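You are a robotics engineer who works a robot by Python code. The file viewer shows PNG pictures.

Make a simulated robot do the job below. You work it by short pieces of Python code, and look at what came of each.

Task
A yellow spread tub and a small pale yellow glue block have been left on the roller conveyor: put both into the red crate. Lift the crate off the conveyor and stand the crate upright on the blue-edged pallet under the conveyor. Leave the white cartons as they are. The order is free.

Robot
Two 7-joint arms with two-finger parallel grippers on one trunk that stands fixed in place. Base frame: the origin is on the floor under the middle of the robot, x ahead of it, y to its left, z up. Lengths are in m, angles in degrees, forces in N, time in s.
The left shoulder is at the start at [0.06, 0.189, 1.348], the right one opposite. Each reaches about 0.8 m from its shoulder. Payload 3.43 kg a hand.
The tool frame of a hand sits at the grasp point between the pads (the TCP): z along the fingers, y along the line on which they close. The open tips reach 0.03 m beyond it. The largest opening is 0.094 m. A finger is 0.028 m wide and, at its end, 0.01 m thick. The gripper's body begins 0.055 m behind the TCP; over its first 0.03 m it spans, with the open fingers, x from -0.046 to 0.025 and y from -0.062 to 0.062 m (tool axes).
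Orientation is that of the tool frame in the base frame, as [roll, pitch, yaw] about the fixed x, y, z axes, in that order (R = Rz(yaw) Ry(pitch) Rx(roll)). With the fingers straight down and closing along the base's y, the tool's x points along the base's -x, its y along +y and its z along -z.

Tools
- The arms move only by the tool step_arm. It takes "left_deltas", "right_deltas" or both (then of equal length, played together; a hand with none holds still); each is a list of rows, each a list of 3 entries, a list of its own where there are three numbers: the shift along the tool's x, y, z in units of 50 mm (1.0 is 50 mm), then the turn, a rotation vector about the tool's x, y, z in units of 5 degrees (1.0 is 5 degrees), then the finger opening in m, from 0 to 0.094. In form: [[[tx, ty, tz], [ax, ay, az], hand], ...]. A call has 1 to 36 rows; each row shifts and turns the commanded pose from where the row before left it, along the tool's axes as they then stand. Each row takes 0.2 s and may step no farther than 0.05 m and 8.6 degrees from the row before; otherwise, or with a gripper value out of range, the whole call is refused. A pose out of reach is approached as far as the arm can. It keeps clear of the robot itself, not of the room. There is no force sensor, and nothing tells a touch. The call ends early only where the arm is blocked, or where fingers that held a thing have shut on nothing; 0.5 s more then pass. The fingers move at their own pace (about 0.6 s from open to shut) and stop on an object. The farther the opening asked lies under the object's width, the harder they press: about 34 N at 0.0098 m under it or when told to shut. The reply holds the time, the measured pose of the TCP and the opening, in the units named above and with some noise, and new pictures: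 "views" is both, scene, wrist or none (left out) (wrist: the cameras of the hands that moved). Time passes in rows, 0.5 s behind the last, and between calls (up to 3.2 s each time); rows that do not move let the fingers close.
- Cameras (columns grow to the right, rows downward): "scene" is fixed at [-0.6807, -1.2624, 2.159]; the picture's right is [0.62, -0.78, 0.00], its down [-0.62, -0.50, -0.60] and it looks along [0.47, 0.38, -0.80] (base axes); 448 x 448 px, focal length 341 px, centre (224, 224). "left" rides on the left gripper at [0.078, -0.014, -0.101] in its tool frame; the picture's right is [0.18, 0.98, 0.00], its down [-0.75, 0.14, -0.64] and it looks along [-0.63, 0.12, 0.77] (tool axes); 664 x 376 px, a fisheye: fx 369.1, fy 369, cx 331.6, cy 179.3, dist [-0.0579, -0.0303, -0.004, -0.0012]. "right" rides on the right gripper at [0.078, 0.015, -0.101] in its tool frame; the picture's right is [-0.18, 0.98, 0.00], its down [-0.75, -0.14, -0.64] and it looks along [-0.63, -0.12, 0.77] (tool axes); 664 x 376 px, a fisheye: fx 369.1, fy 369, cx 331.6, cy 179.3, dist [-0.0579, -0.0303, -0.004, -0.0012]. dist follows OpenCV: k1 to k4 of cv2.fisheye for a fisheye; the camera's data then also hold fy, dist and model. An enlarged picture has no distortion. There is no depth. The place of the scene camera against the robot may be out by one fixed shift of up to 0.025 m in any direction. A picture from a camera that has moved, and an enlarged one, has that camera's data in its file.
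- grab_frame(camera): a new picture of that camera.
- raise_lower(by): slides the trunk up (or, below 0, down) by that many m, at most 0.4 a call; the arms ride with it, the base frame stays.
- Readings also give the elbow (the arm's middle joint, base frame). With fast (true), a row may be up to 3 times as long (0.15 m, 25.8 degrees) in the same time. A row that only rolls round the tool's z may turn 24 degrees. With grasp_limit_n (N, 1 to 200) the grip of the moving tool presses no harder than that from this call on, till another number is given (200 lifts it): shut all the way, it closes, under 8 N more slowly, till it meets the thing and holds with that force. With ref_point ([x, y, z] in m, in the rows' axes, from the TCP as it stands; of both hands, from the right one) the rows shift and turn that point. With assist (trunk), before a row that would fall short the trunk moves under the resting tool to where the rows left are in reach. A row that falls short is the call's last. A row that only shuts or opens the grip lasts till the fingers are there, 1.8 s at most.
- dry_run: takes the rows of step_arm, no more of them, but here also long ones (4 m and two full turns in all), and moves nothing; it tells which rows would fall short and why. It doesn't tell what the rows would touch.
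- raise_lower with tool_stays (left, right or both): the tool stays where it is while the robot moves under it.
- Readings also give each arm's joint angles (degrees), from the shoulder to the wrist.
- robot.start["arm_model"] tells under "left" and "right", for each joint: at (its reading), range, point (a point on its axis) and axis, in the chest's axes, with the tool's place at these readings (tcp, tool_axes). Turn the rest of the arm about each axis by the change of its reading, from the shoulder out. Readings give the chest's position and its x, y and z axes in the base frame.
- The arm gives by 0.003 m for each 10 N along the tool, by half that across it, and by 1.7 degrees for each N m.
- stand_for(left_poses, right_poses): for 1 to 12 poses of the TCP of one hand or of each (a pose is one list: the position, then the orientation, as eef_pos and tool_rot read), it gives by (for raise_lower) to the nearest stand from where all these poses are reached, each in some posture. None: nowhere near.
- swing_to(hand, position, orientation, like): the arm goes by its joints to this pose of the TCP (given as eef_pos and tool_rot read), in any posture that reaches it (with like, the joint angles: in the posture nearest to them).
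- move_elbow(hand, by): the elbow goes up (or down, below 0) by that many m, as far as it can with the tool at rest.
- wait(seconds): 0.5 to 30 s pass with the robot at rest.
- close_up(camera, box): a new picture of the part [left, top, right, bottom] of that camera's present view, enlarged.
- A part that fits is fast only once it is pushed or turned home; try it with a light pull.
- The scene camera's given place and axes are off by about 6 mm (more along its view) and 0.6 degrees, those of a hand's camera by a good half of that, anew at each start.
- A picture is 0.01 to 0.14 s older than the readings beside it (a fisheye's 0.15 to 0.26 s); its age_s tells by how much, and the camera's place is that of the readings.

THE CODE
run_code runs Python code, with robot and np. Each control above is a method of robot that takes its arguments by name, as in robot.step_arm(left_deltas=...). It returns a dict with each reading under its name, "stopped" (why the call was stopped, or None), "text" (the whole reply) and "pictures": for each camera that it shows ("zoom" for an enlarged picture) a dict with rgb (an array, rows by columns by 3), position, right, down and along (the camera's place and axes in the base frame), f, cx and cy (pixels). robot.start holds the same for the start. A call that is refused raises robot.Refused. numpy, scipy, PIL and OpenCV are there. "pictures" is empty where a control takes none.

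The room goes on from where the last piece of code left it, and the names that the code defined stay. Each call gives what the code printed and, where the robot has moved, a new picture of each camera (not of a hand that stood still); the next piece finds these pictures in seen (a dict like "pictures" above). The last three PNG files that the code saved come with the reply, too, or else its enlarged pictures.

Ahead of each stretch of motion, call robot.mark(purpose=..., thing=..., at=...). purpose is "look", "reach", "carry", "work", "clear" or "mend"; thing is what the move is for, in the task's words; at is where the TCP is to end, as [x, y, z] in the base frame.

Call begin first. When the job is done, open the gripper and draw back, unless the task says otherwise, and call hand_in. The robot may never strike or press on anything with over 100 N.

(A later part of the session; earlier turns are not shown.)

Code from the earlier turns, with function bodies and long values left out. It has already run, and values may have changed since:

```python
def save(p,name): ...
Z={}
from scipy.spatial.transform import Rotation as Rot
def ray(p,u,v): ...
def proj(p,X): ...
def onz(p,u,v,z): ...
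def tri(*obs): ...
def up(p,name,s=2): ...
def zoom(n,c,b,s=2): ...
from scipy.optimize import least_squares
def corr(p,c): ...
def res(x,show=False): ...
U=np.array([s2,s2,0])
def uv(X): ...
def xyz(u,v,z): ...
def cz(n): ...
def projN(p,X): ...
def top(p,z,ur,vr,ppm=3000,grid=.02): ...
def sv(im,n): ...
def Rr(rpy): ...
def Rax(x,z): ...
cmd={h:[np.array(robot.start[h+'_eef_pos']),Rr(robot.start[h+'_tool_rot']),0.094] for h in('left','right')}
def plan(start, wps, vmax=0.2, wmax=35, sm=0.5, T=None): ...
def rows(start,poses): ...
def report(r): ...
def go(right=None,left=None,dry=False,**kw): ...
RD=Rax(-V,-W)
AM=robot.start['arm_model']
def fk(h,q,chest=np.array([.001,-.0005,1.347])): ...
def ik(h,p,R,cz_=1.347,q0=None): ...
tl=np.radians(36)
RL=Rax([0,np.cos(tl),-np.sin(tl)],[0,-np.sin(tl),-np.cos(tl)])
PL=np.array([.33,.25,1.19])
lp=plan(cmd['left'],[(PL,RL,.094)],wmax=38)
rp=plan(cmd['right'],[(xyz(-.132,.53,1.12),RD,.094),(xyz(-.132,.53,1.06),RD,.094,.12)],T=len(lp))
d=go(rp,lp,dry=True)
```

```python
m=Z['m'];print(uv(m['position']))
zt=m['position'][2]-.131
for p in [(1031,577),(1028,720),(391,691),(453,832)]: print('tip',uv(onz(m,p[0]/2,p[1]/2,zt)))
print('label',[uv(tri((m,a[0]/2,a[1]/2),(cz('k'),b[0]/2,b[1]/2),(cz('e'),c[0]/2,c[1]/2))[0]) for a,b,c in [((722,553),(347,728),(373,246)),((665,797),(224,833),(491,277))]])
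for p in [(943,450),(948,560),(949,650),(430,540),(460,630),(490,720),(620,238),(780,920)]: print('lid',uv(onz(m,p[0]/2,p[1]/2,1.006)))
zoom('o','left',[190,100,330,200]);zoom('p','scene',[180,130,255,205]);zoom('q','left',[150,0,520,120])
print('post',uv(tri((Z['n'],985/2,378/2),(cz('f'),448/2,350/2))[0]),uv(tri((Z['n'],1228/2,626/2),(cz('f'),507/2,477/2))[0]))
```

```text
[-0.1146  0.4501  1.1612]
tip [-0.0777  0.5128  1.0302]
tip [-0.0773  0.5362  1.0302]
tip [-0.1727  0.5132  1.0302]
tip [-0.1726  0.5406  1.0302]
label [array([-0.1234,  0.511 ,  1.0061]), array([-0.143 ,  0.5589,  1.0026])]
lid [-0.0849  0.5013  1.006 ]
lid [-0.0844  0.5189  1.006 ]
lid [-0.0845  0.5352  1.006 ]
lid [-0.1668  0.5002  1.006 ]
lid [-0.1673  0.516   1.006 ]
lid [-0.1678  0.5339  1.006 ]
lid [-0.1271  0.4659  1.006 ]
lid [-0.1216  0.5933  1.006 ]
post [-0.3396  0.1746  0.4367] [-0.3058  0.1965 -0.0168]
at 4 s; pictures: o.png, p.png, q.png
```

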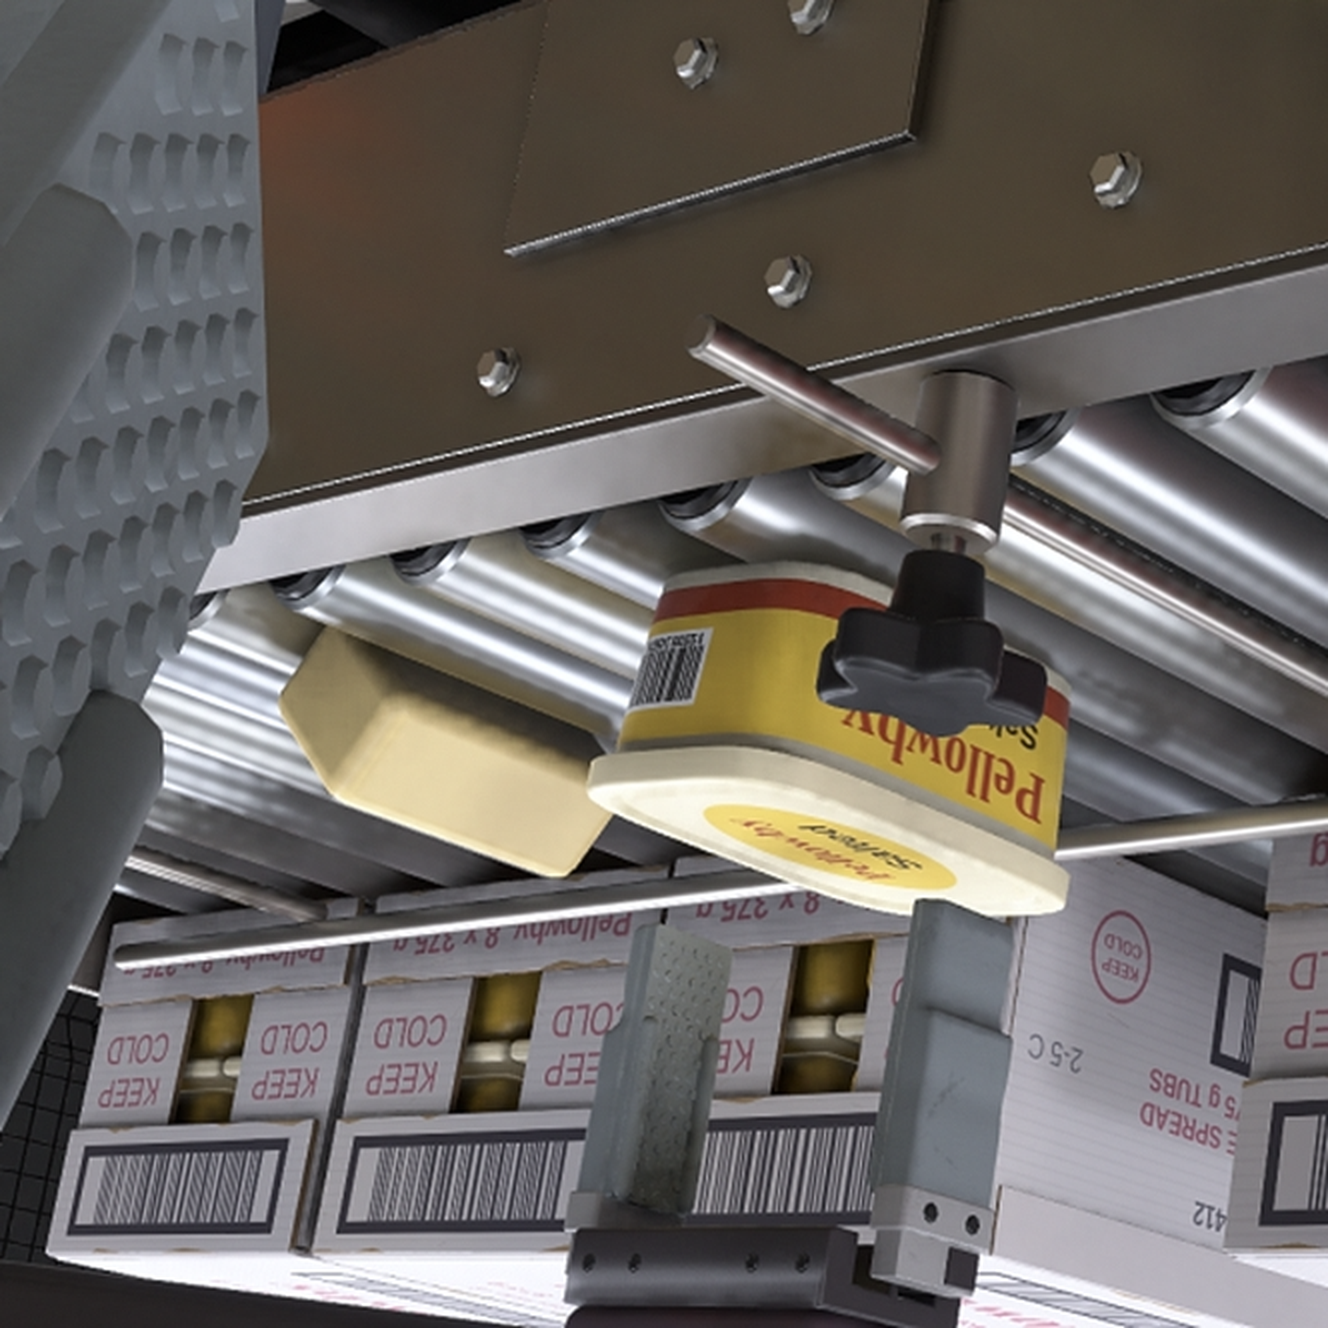

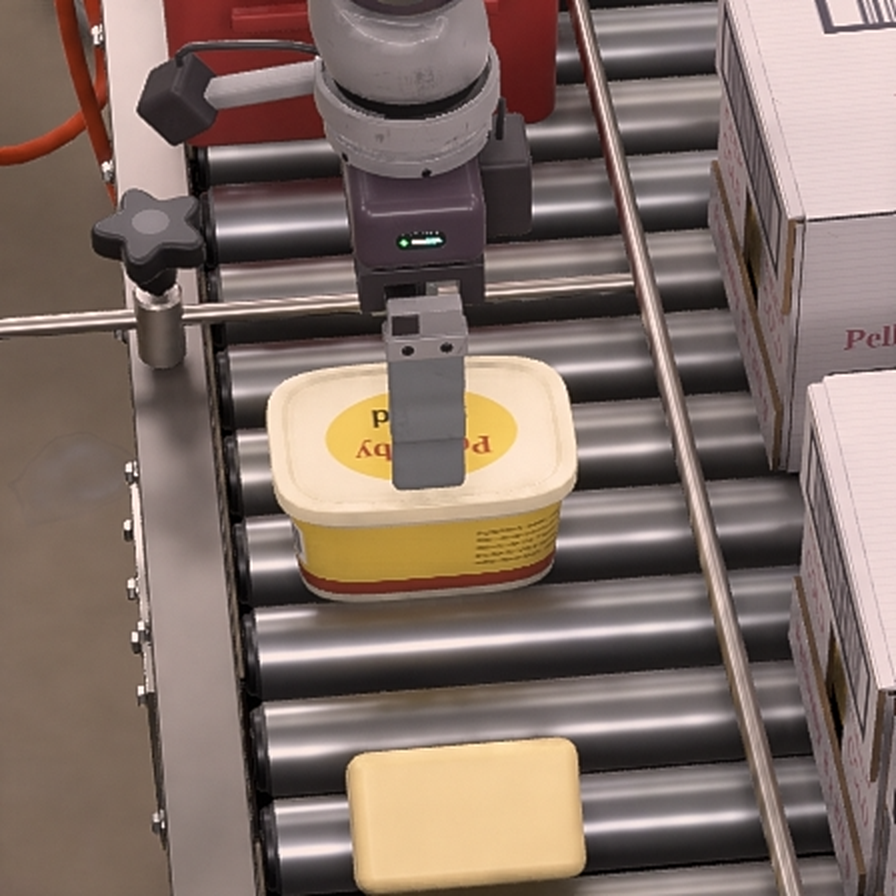

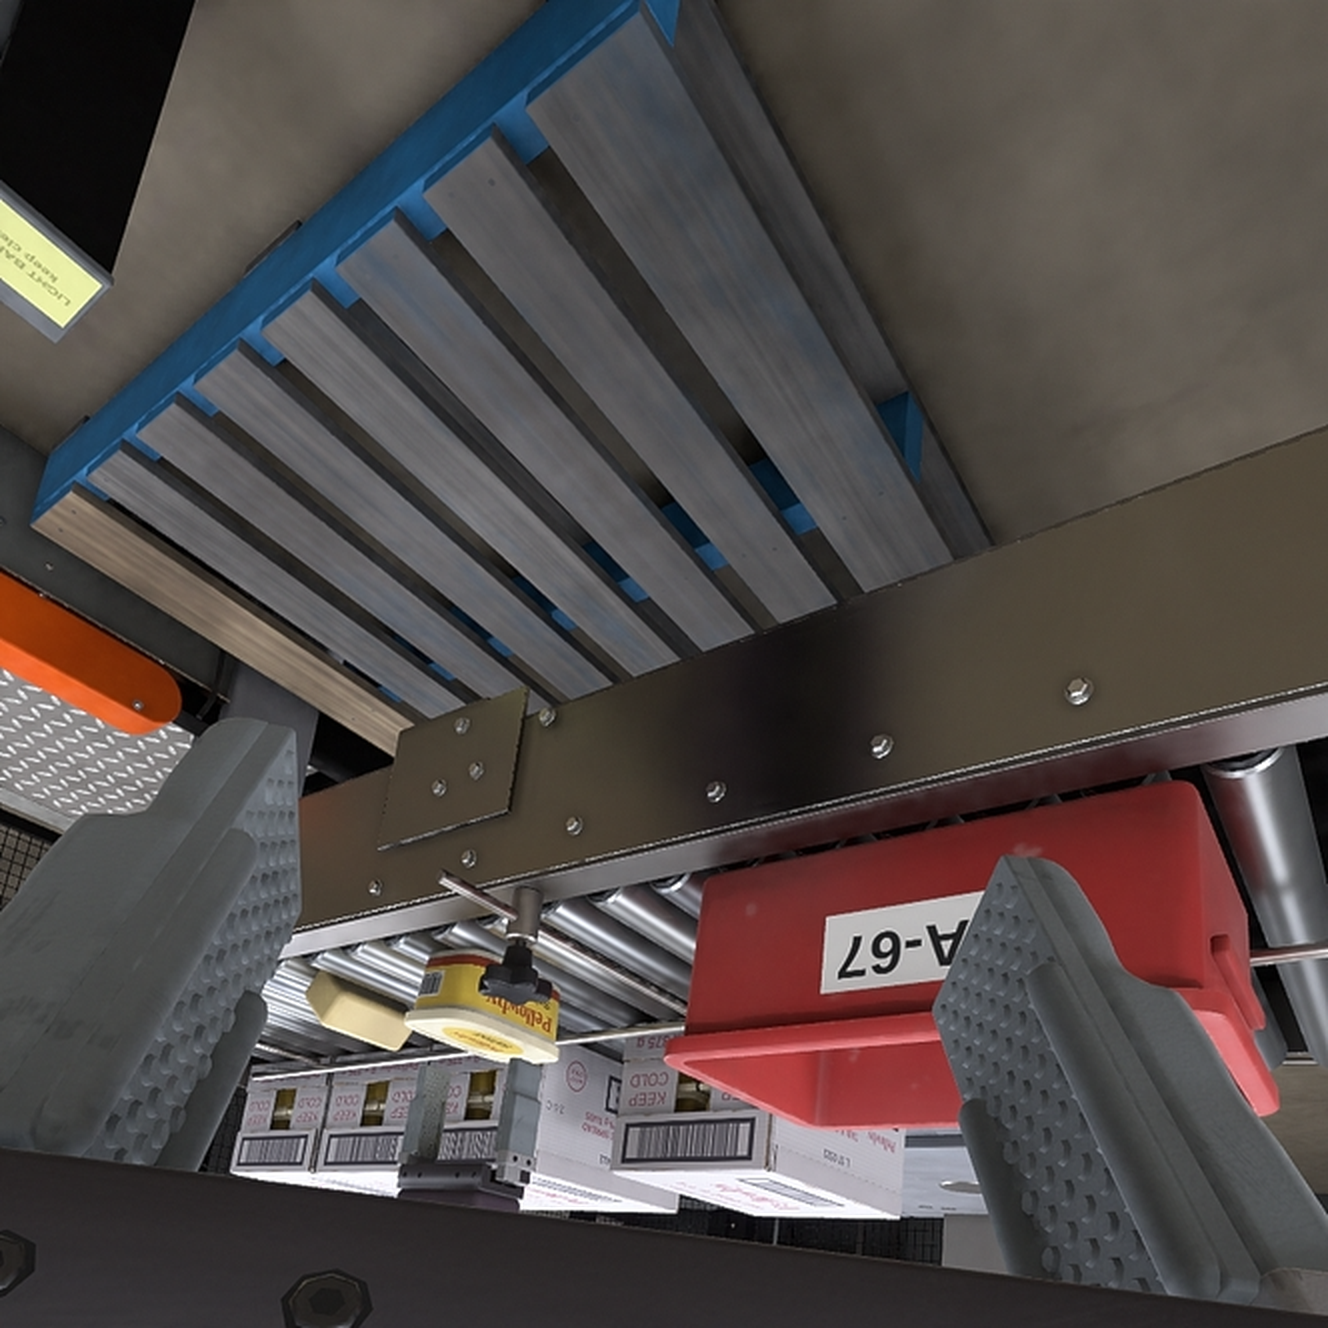

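```python
PT=xyz(-.133,.532,.996)
rp=plan(cmd['right'],[(xyz(-.133,.532,1.045),RD,.094,.09),(PT,RD,.094,.09)])
rp+=[[PT,RD,.094],[PT,RD,.06]]
r=go(rp,grasp_limit_n=20)
zoom('o2','left',[190,100,330,200],1)
```

```text
t 6.7 stopped None
left uvz [0.4111 0.0567 1.1915] err [0.001  0.0001 0.0015] rot err [0.0135 0.128  0.0587] gap 0.094 
   q [34.2, 11.7, 36.1, 105.6, 36.6, 54.8, -153.2] elbow [ 0.3483 -0.0576  1.5848]
right uvz [-0.1322  0.5303  0.9972] err [ 0.0008 -0.0017  0.0012] rot err [-0.1     0.0001  0.1   ] gap 0.0893 
   q [51.9, 51.3, 19.1, 102.1, 0.5, 7.3, -7.4] elbow [-0.1249  0.4593  1.4669]
chest [0.0014, -0.0005, 1.3464]
at 7 s; pictures: scene, right, o2.png
```

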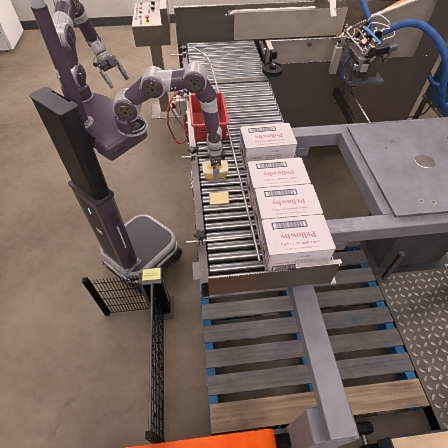

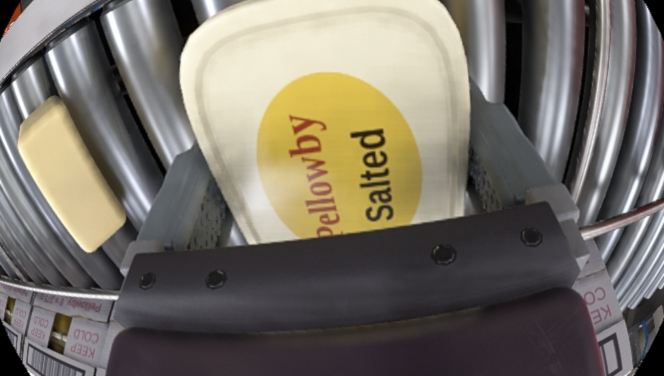

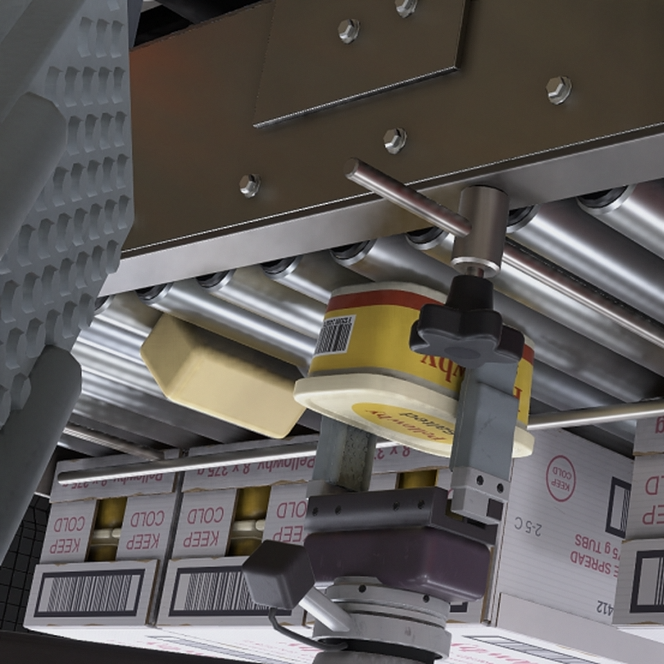

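```python
zoom('m2','right',[140,0,540,260]);zoom('o3','left',[245,145,310,200]);zoom('blk','right',[0,80,160,270],1)
print(robot.grab_frame(camera='right')['text'])
m=Z['m2'];print(uv(m['position']))
```

```text
taken
[-0.1164  0.452   1.0978]
at 7 s; pictures: m2.png, o3.png, blk.png
```

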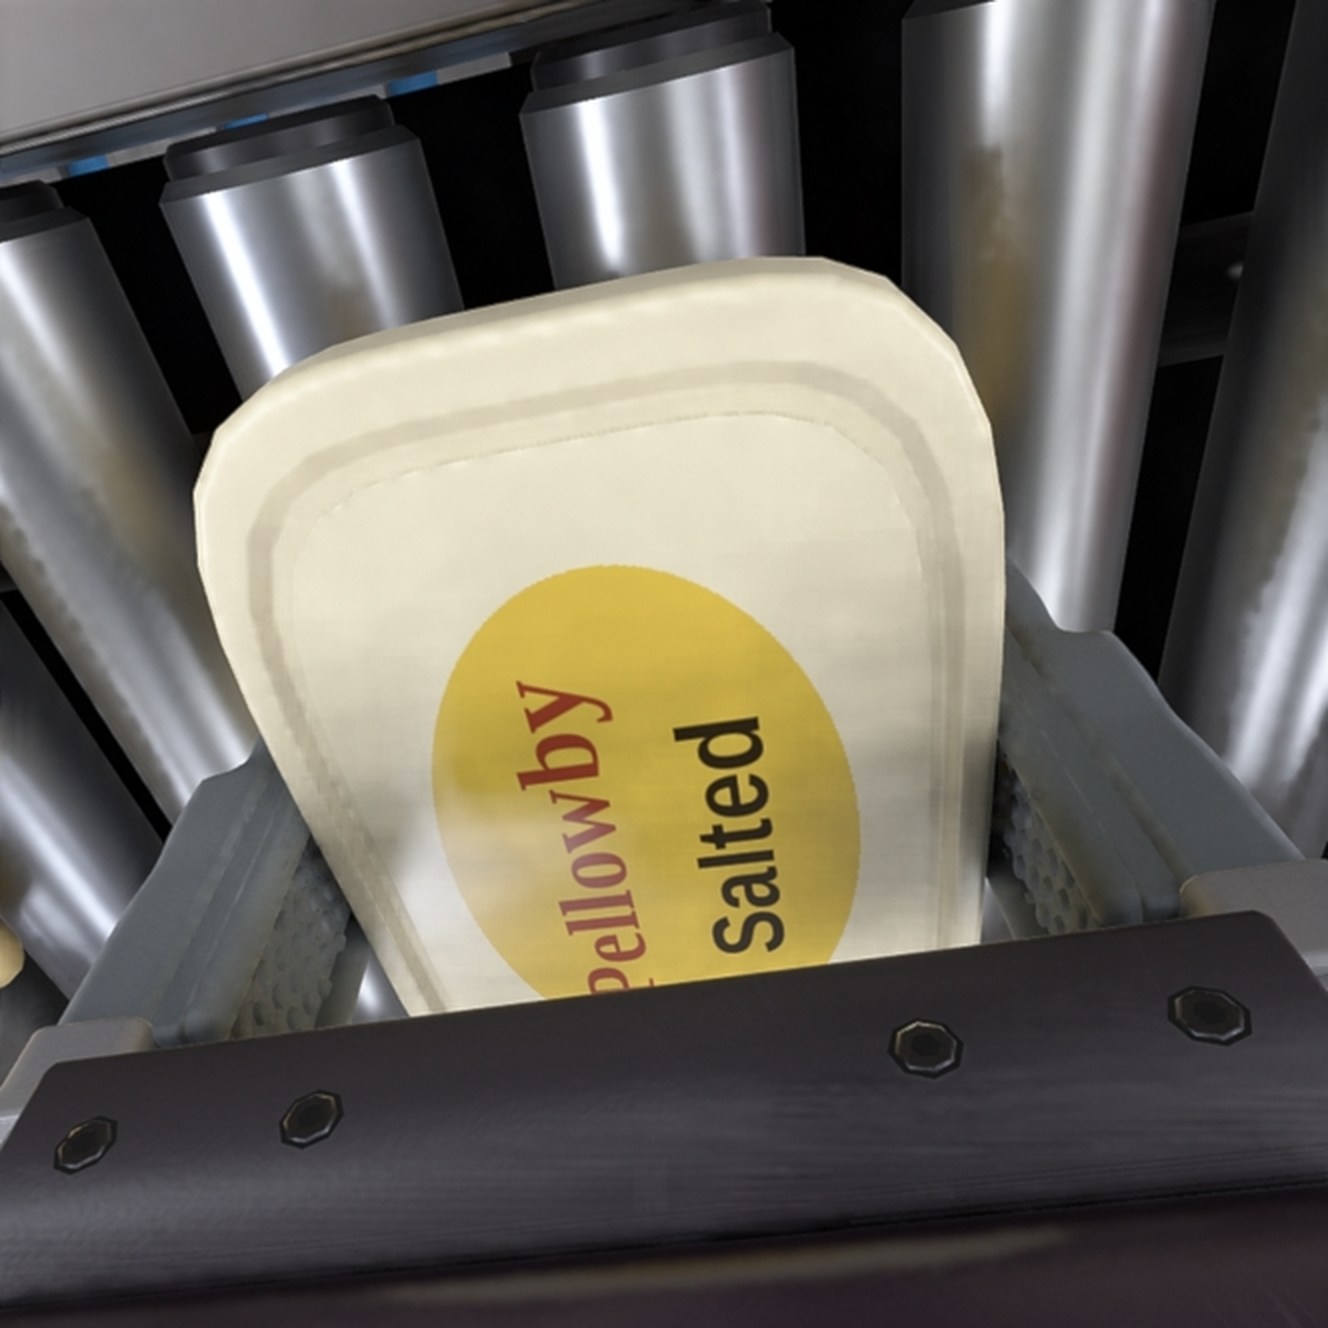

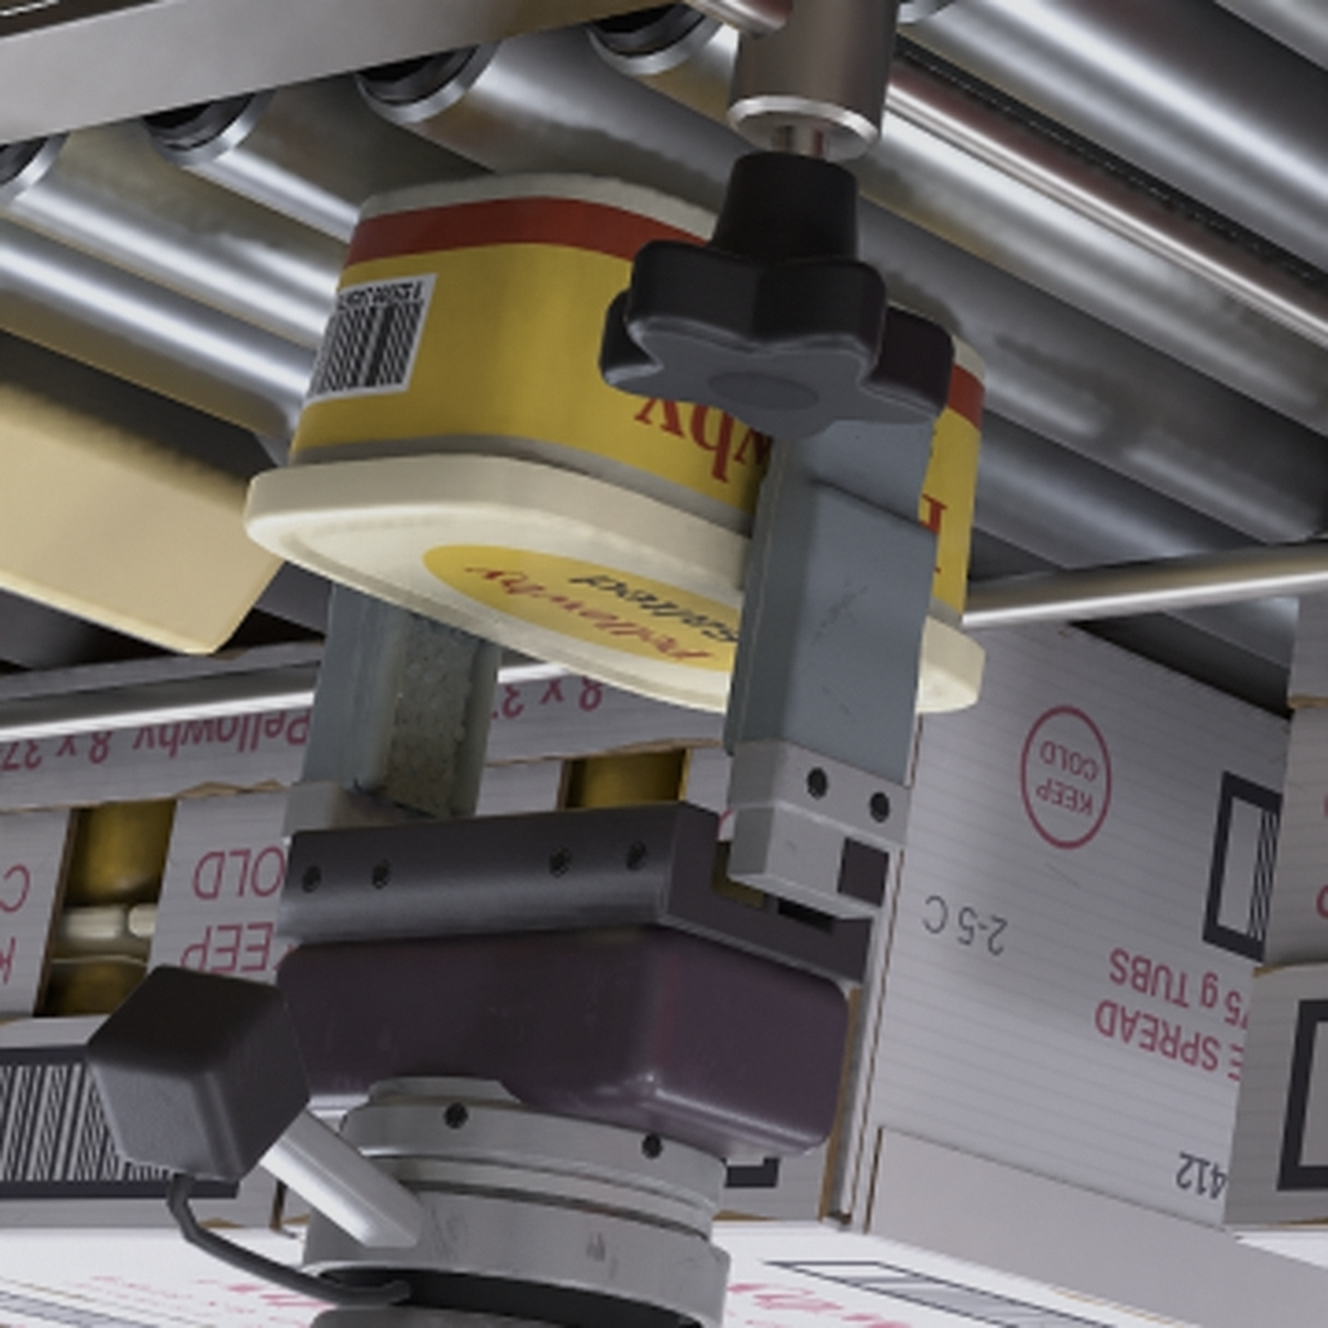

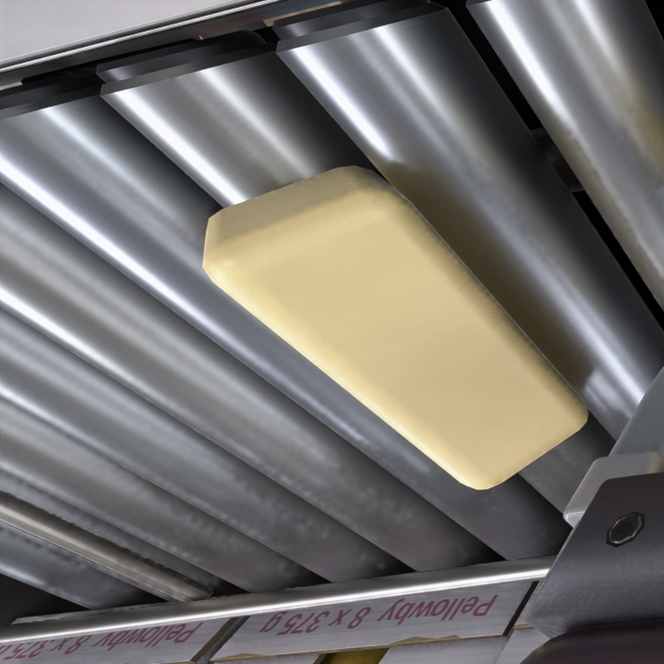

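```python
robot.mark(purpose='carry',thing='yellow spread tub',at=list(map(float,xyz(.316,.527,1.0))))
rp=plan(cmd['right'],[(xyz(-.133,.532,1.05),RD,.06,.1)])
r=go(rp)
zoom('o2','left',[190,100,330,200],1)
```

```text
t 8.2 stopped None
left uvz [0.4101 0.0576 1.1914] err [-0.0001  0.0011  0.0014] rot err [0.0136 0.1279 0.1587] gap 0.094 
   q [34.2, 11.7, 36.0, 105.6, 36.5, 54.9, -153.1] elbow [ 0.3483 -0.0576  1.5848]
right uvz [-0.1327  0.53    1.0517] err [ 0.0003 -0.002   0.0017] rot err [0.0001 0.1    0.1   ] gap 0.0893 
   q [51.9, 42.3, 17.6, 107.5, 0.4, 12.5, -7.3] elbow [-0.1223  0.4359  1.517 ]
chest [0.0022, -0.0013, 1.3468]
at 8 s; pictures: scene, right, o2.png
```

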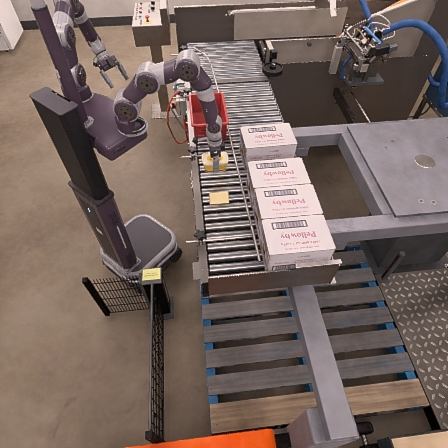

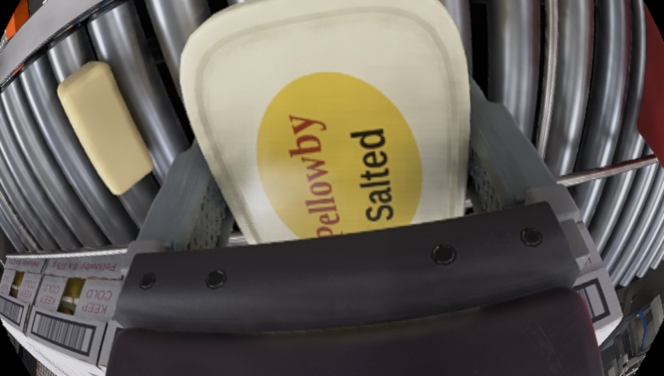

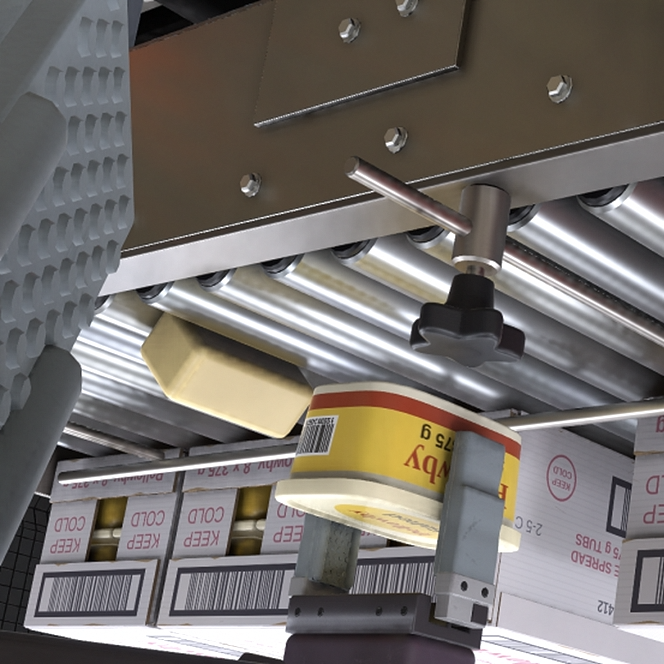

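```python
rp=plan(cmd['right'],[(xyz(-.10,.531,1.11),RD,.06),(xyz(.02,.53,1.155),RD,.06),(xyz(.25,.529,1.155),RD,.06),(xyz(.316,.529,1.12),RD,.06),(xyz(.316,.529,1.04),RD,.06,.13)],vmax=.22)
d=go(rp,dry=True)
if 'every row' in d['text']:
    r=go(rp)
    zoom('p2','scene',[170,75,245,150]);zoom('m3','right',[60,0,600,200])
```

```text
every row is in reach
t 12.5 stopped None
left uvz [0.4114 0.0553 1.1911] err [ 0.0013 -0.0013  0.0011] rot err [0.0136 0.1279 0.1587] gap 0.094 
   q [34.4, 11.5, 36.1, 105.8, 36.5, 54.9, -153.3] elbow [ 0.3468 -0.0594  1.5853]
right uvz [0.3181 0.5258 1.0421] err [ 0.0021 -0.0032  0.0021] rot err [-0.1     0.0001  0.1   ] gap 0.0893 
   q [-4.5, 71.8, 1.9, 59.3, -0.1, 46.8, 49.5] elbow [0.1464 0.3794 1.4081]
chest [0.0034, 0.0004, 1.3459]
at 13 s; pictures: scene, right, p2.png, m3.png
```

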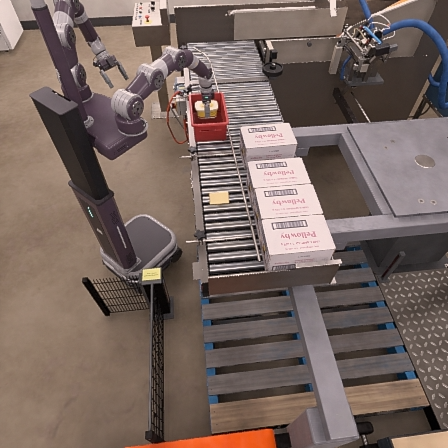

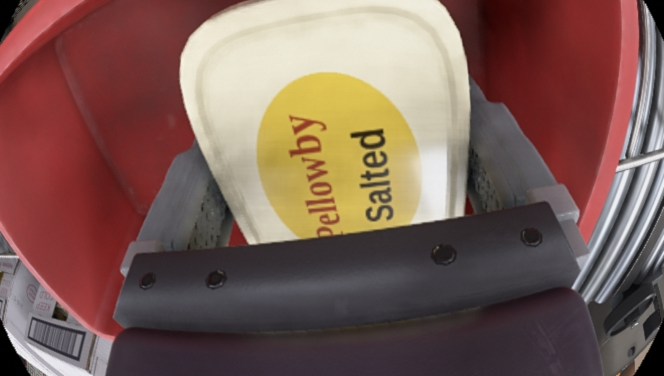

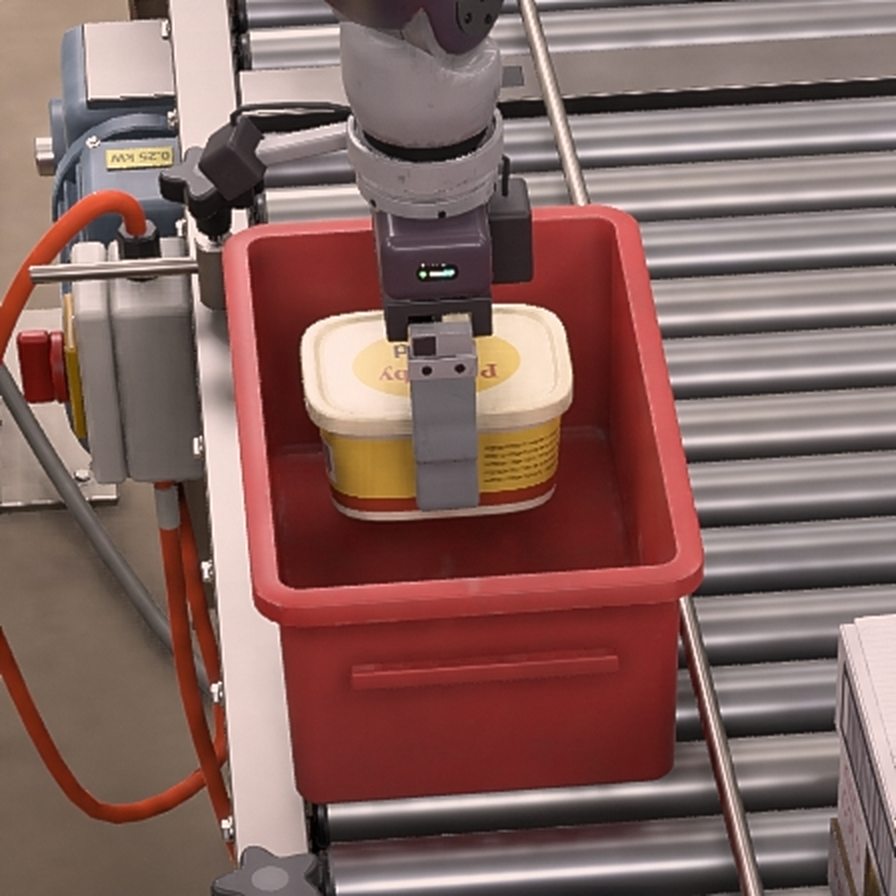

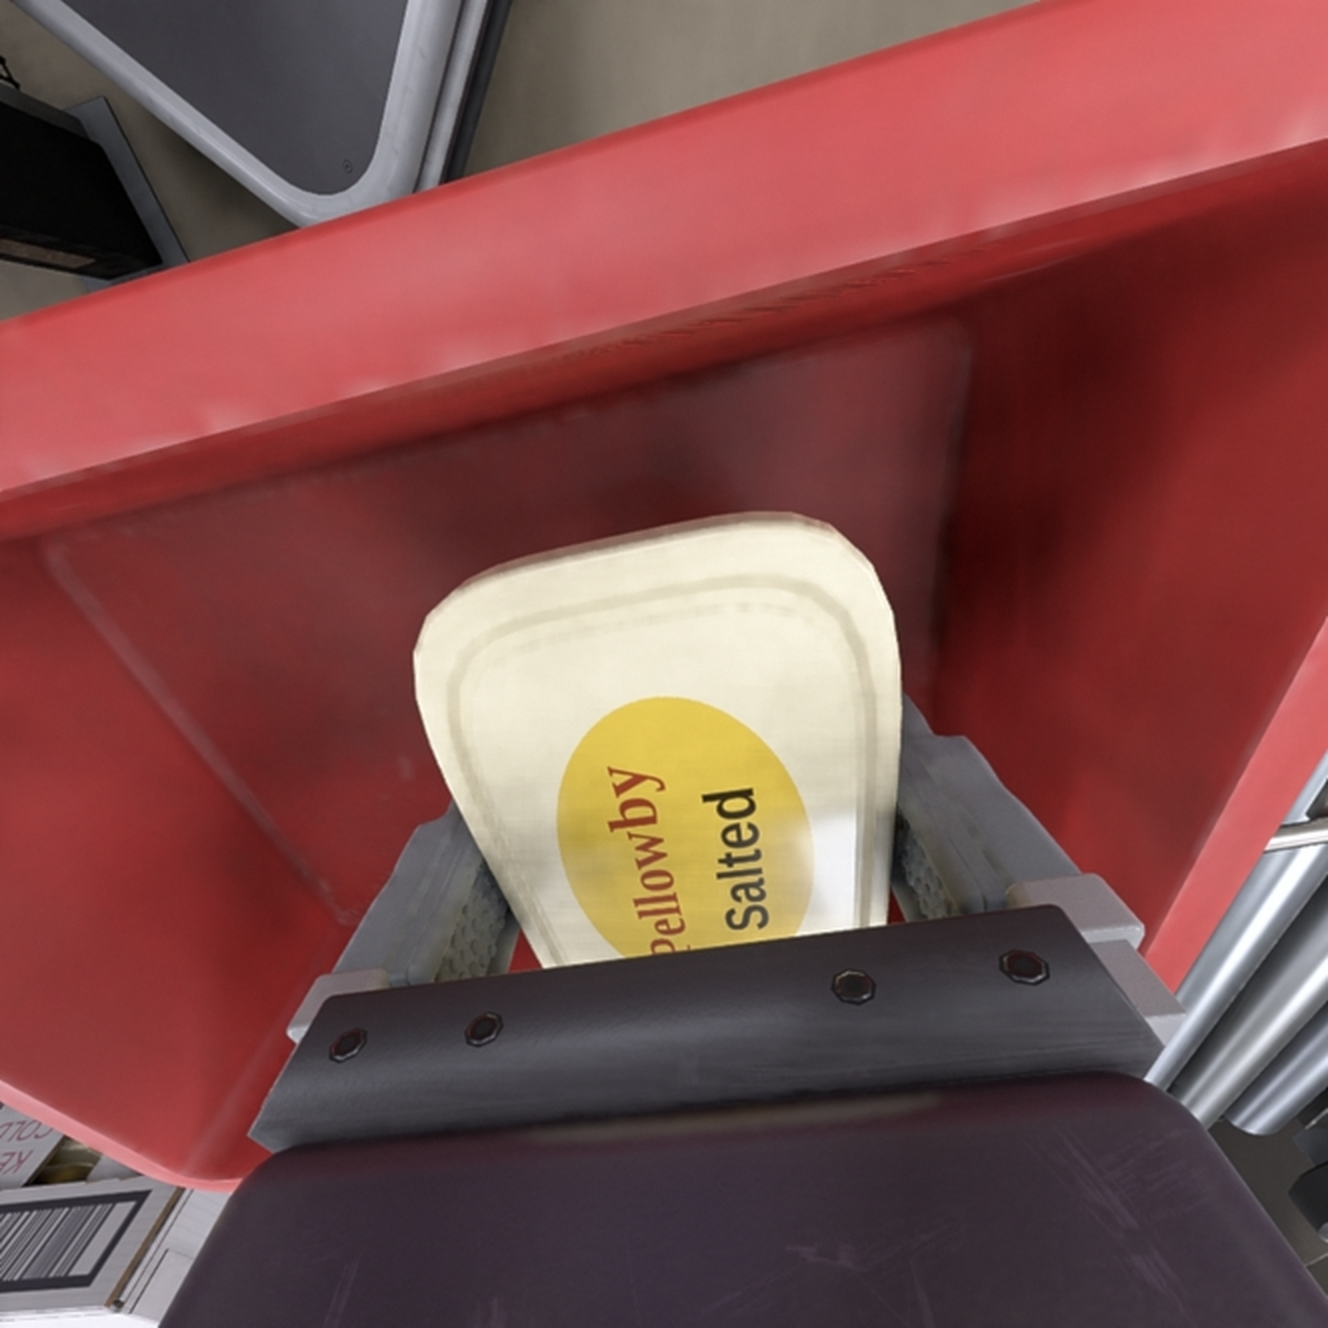

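```python
P=xyz(.316,.529,.9985)
rp=plan(cmd['right'],[(P,RD,.06,.07)])
rp+=[[P,RD,.06],[P,RD,.094]]
r=go(rp)
for nm,a,b,c in [('top',(432,145),(335,796),(210,264)),('-u',(340,38),(280,700),(209,217)),('+u',(590,205),(390,690),(393,195)),('bot',(500,92),(330,628),(350,167))]:
    X,e=tri((cz('h'),a[0]/2,a[1]/2),(Z['o'],b[0]/2,b[1]/2),(Z['blk'],*c));print(nm,uv(X),e)
blk=corr(Z['blk'],np.r_[-.004*U,0,0,0])
sil=[(cz('e'),460/2,565/2,1),(cz('e'),470/2,706/2,-1),(cz('h'),573/2,360/2,1),(cz('h'),321/2,200/2,-1),(blk,500,305,1),(blk,340,382,-1)]
def fb(x):
    uc,zc,a,b,th=x;rr=.005;o_=[]
    cs=np.array([[uc+sa*(a/2-rr)*np.cos(th)-sb*(b/2-rr)*np.sin(th),zc+sa*(a/2-rr)*np.sin(th)+sb*(b/2-rr)*np.cos(th)] for sa in(-1,1) for sb in(-1,1)])
    for p,u_,v_,sg in sil:
        o,d=ray(p,u_,v_);o=uv(o)[[0,2]];d=uv(d)[[0,2]];d/=np.linalg.norm(d);n=np.array([-d[1],d[0]])*sg
        o_.append((max((cs-o)@n)+rr)*1000)
    fb.cs=cs
    return np.r_[o_,(th-.7)*3]
s=least_squares(fb,[-.3,.96,.055,.04,.7]);print(s.x,np.degrees(s.x[4]),s.fun,fb.cs)
zoom('m4','right',[60,0,600,200],1)
```

```text
t 14.3 stopped None
left uvz [0.4113 0.0553 1.1911] err [ 0.0011 -0.0013  0.0011] rot err [0.0135 0.128  0.0587] gap 0.094 
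   q [34.3, 11.5, 36.1, 105.8, 36.5, 54.9, -153.2] elbow [ 0.3418 -0.0588  1.5849]
right uvz [0.3178 0.5255 1.0022] err [ 0.0018 -0.0035  0.0037] rot err [-0.1001 -0.0999  0.0999] gap 0.0939 
   q [-4.4, 78.2, 2.0, 54.4, -0.2, 45.3, 49.5] elbow [0.1501 0.383  1.3712]
chest [0.003, 0.0004, 1.3459]
top [-0.2978  0.4897  0.9849] [0.0004 0.0007 0.0003]
-u [-0.3369  0.4899  0.9511] [0.0011 0.0018 0.002 ]
+u [-0.2786  0.4901  0.954 ] [0.0002 0.0013 0.0012]
bot [-0.3118  0.4865  0.9309] [0.002  0.0013 0.002 ]
[-0.3031  0.9616  0.0529  0.0386  0.6256] 35.846553081913015 [-0.2578 -0.0954  0.6828  0.2404 -0.5896 -0.1915 -0.2231] [[-0.3121  0.9374]
 [-0.3288  0.9606]
 [-0.2774  0.9625]
 [-0.2941  0.9857]]
at 14 s; pictures: scene, right, m4.png
```

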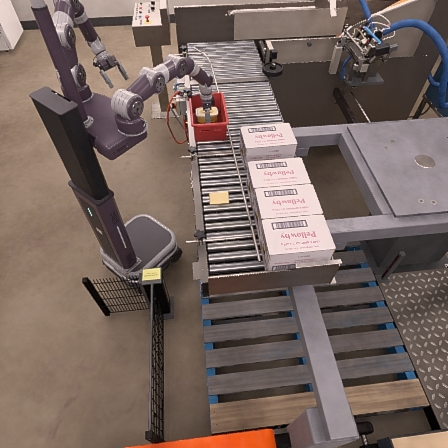

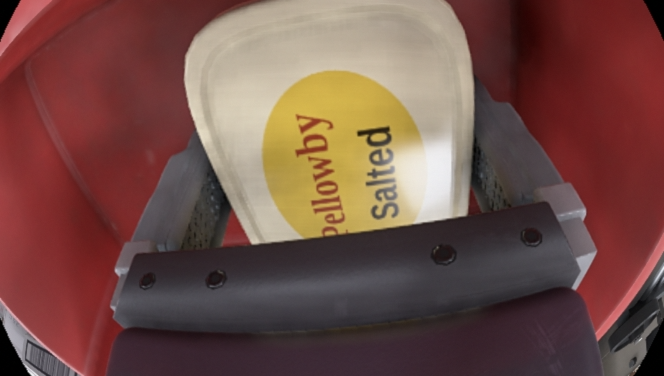

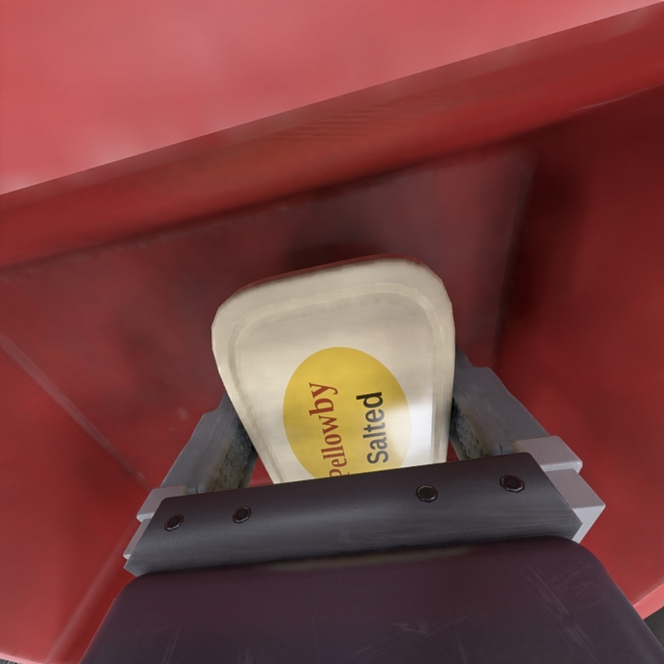

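```python
robot.mark(purpose='clear',thing='yellow spread tub',at=list(map(float,xyz(.317,.529,1.07))))
rp=plan(cmd['right'],[(xyz(.317,.529,1.05),RD,.094,.09),(xyz(.31,.529,1.10),RD,.094),(xyz(.24,.529,1.135),RD,.094),(xyz(.02,.531,1.135),RD,.094,.24),(xyz(-.27,.532,1.075),RD,.082,.24),(xyz(-.305,.532,1.04),RD,.082,.16),(xyz(-.305,.532,1.015),RD,.082,.1)],vmax=.2)
d=go(rp,dry=True)
if 'every row' in d['text']:
    rp1=plan(cmd['right'],[(xyz(.317,.529,1.055),RD,.094,.1)])
    r=go(rp1)
    robot.mark(purpose='reach',thing='glue block',at=list(map(float,xyz(-.305,.532,.975))))
    rp=plan(cmd['right'],[(xyz(.30,.529,1.10),RD,.094),(xyz(.23,.529,1.135),RD,.094),(xyz(.02,.531,1.135),RD,.094,.24),(xyz(-.27,.532,1.075),RD,.082,.24),(xyz(-.305,.532,1.05),RD,.082,.16),(xyz(-.305,.532,1.015),RD,.082,.1)],vmax=.2)
    r=go(rp)
    zoom('m5','right',[130,0,540,220]);zoom('o4','left',[205,125,275,190]);zoom('p3','scene',[180,150,255,225])
```

```text
every row is in reach
t 15.8 stopped None
left uvz [0.4113 0.055  1.1911] err [ 0.0011 -0.0016  0.0011] rot err [0.  0.  0.1] gap 0.094 
   q [34.3, 11.5, 36.1, 105.8, 36.5, 54.9, -153.2] elbow [ 0.3418 -0.0588  1.5849]
right uvz [0.3164 0.5262 1.0585] err [-0.0006 -0.0028  0.0035] rot err [-0.2     0.0002  0.1   ] gap 0.0939 
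   q [-4.4, 69.7, 2.3, 60.0, -0.2, 47.9, 49.4] elbow [0.1452 0.3788 1.4196]
chest [0.0027, 0.0025, 1.3469]
t 20.7 stopped None
left uvz [0.4095 0.0572 1.1921] err [-0.0006  0.0006  0.0021] rot err [-0.  0. -0.] gap 0.094 
   q [34.2, 10.4, 39.4, 103.3, 36.4, 55.1, -152.9] elbow [ 0.3466 -0.0584  1.5837]
right uvz [-0.305   0.5308  1.0177] err [-0.     -0.0012  0.0027] rot err [0.1002 0.0998 0.1999] gap 0.0831 
   q [76.1, 53.0, 17.7, 89.2, 0.1, 20.1, -31.3] elbow [-0.2406  0.4208  1.4685]
chest [0.0005, -0.0007, 1.351]
at 21 s; pictures: scene, right, m5.png, o4.png, p3.png
```

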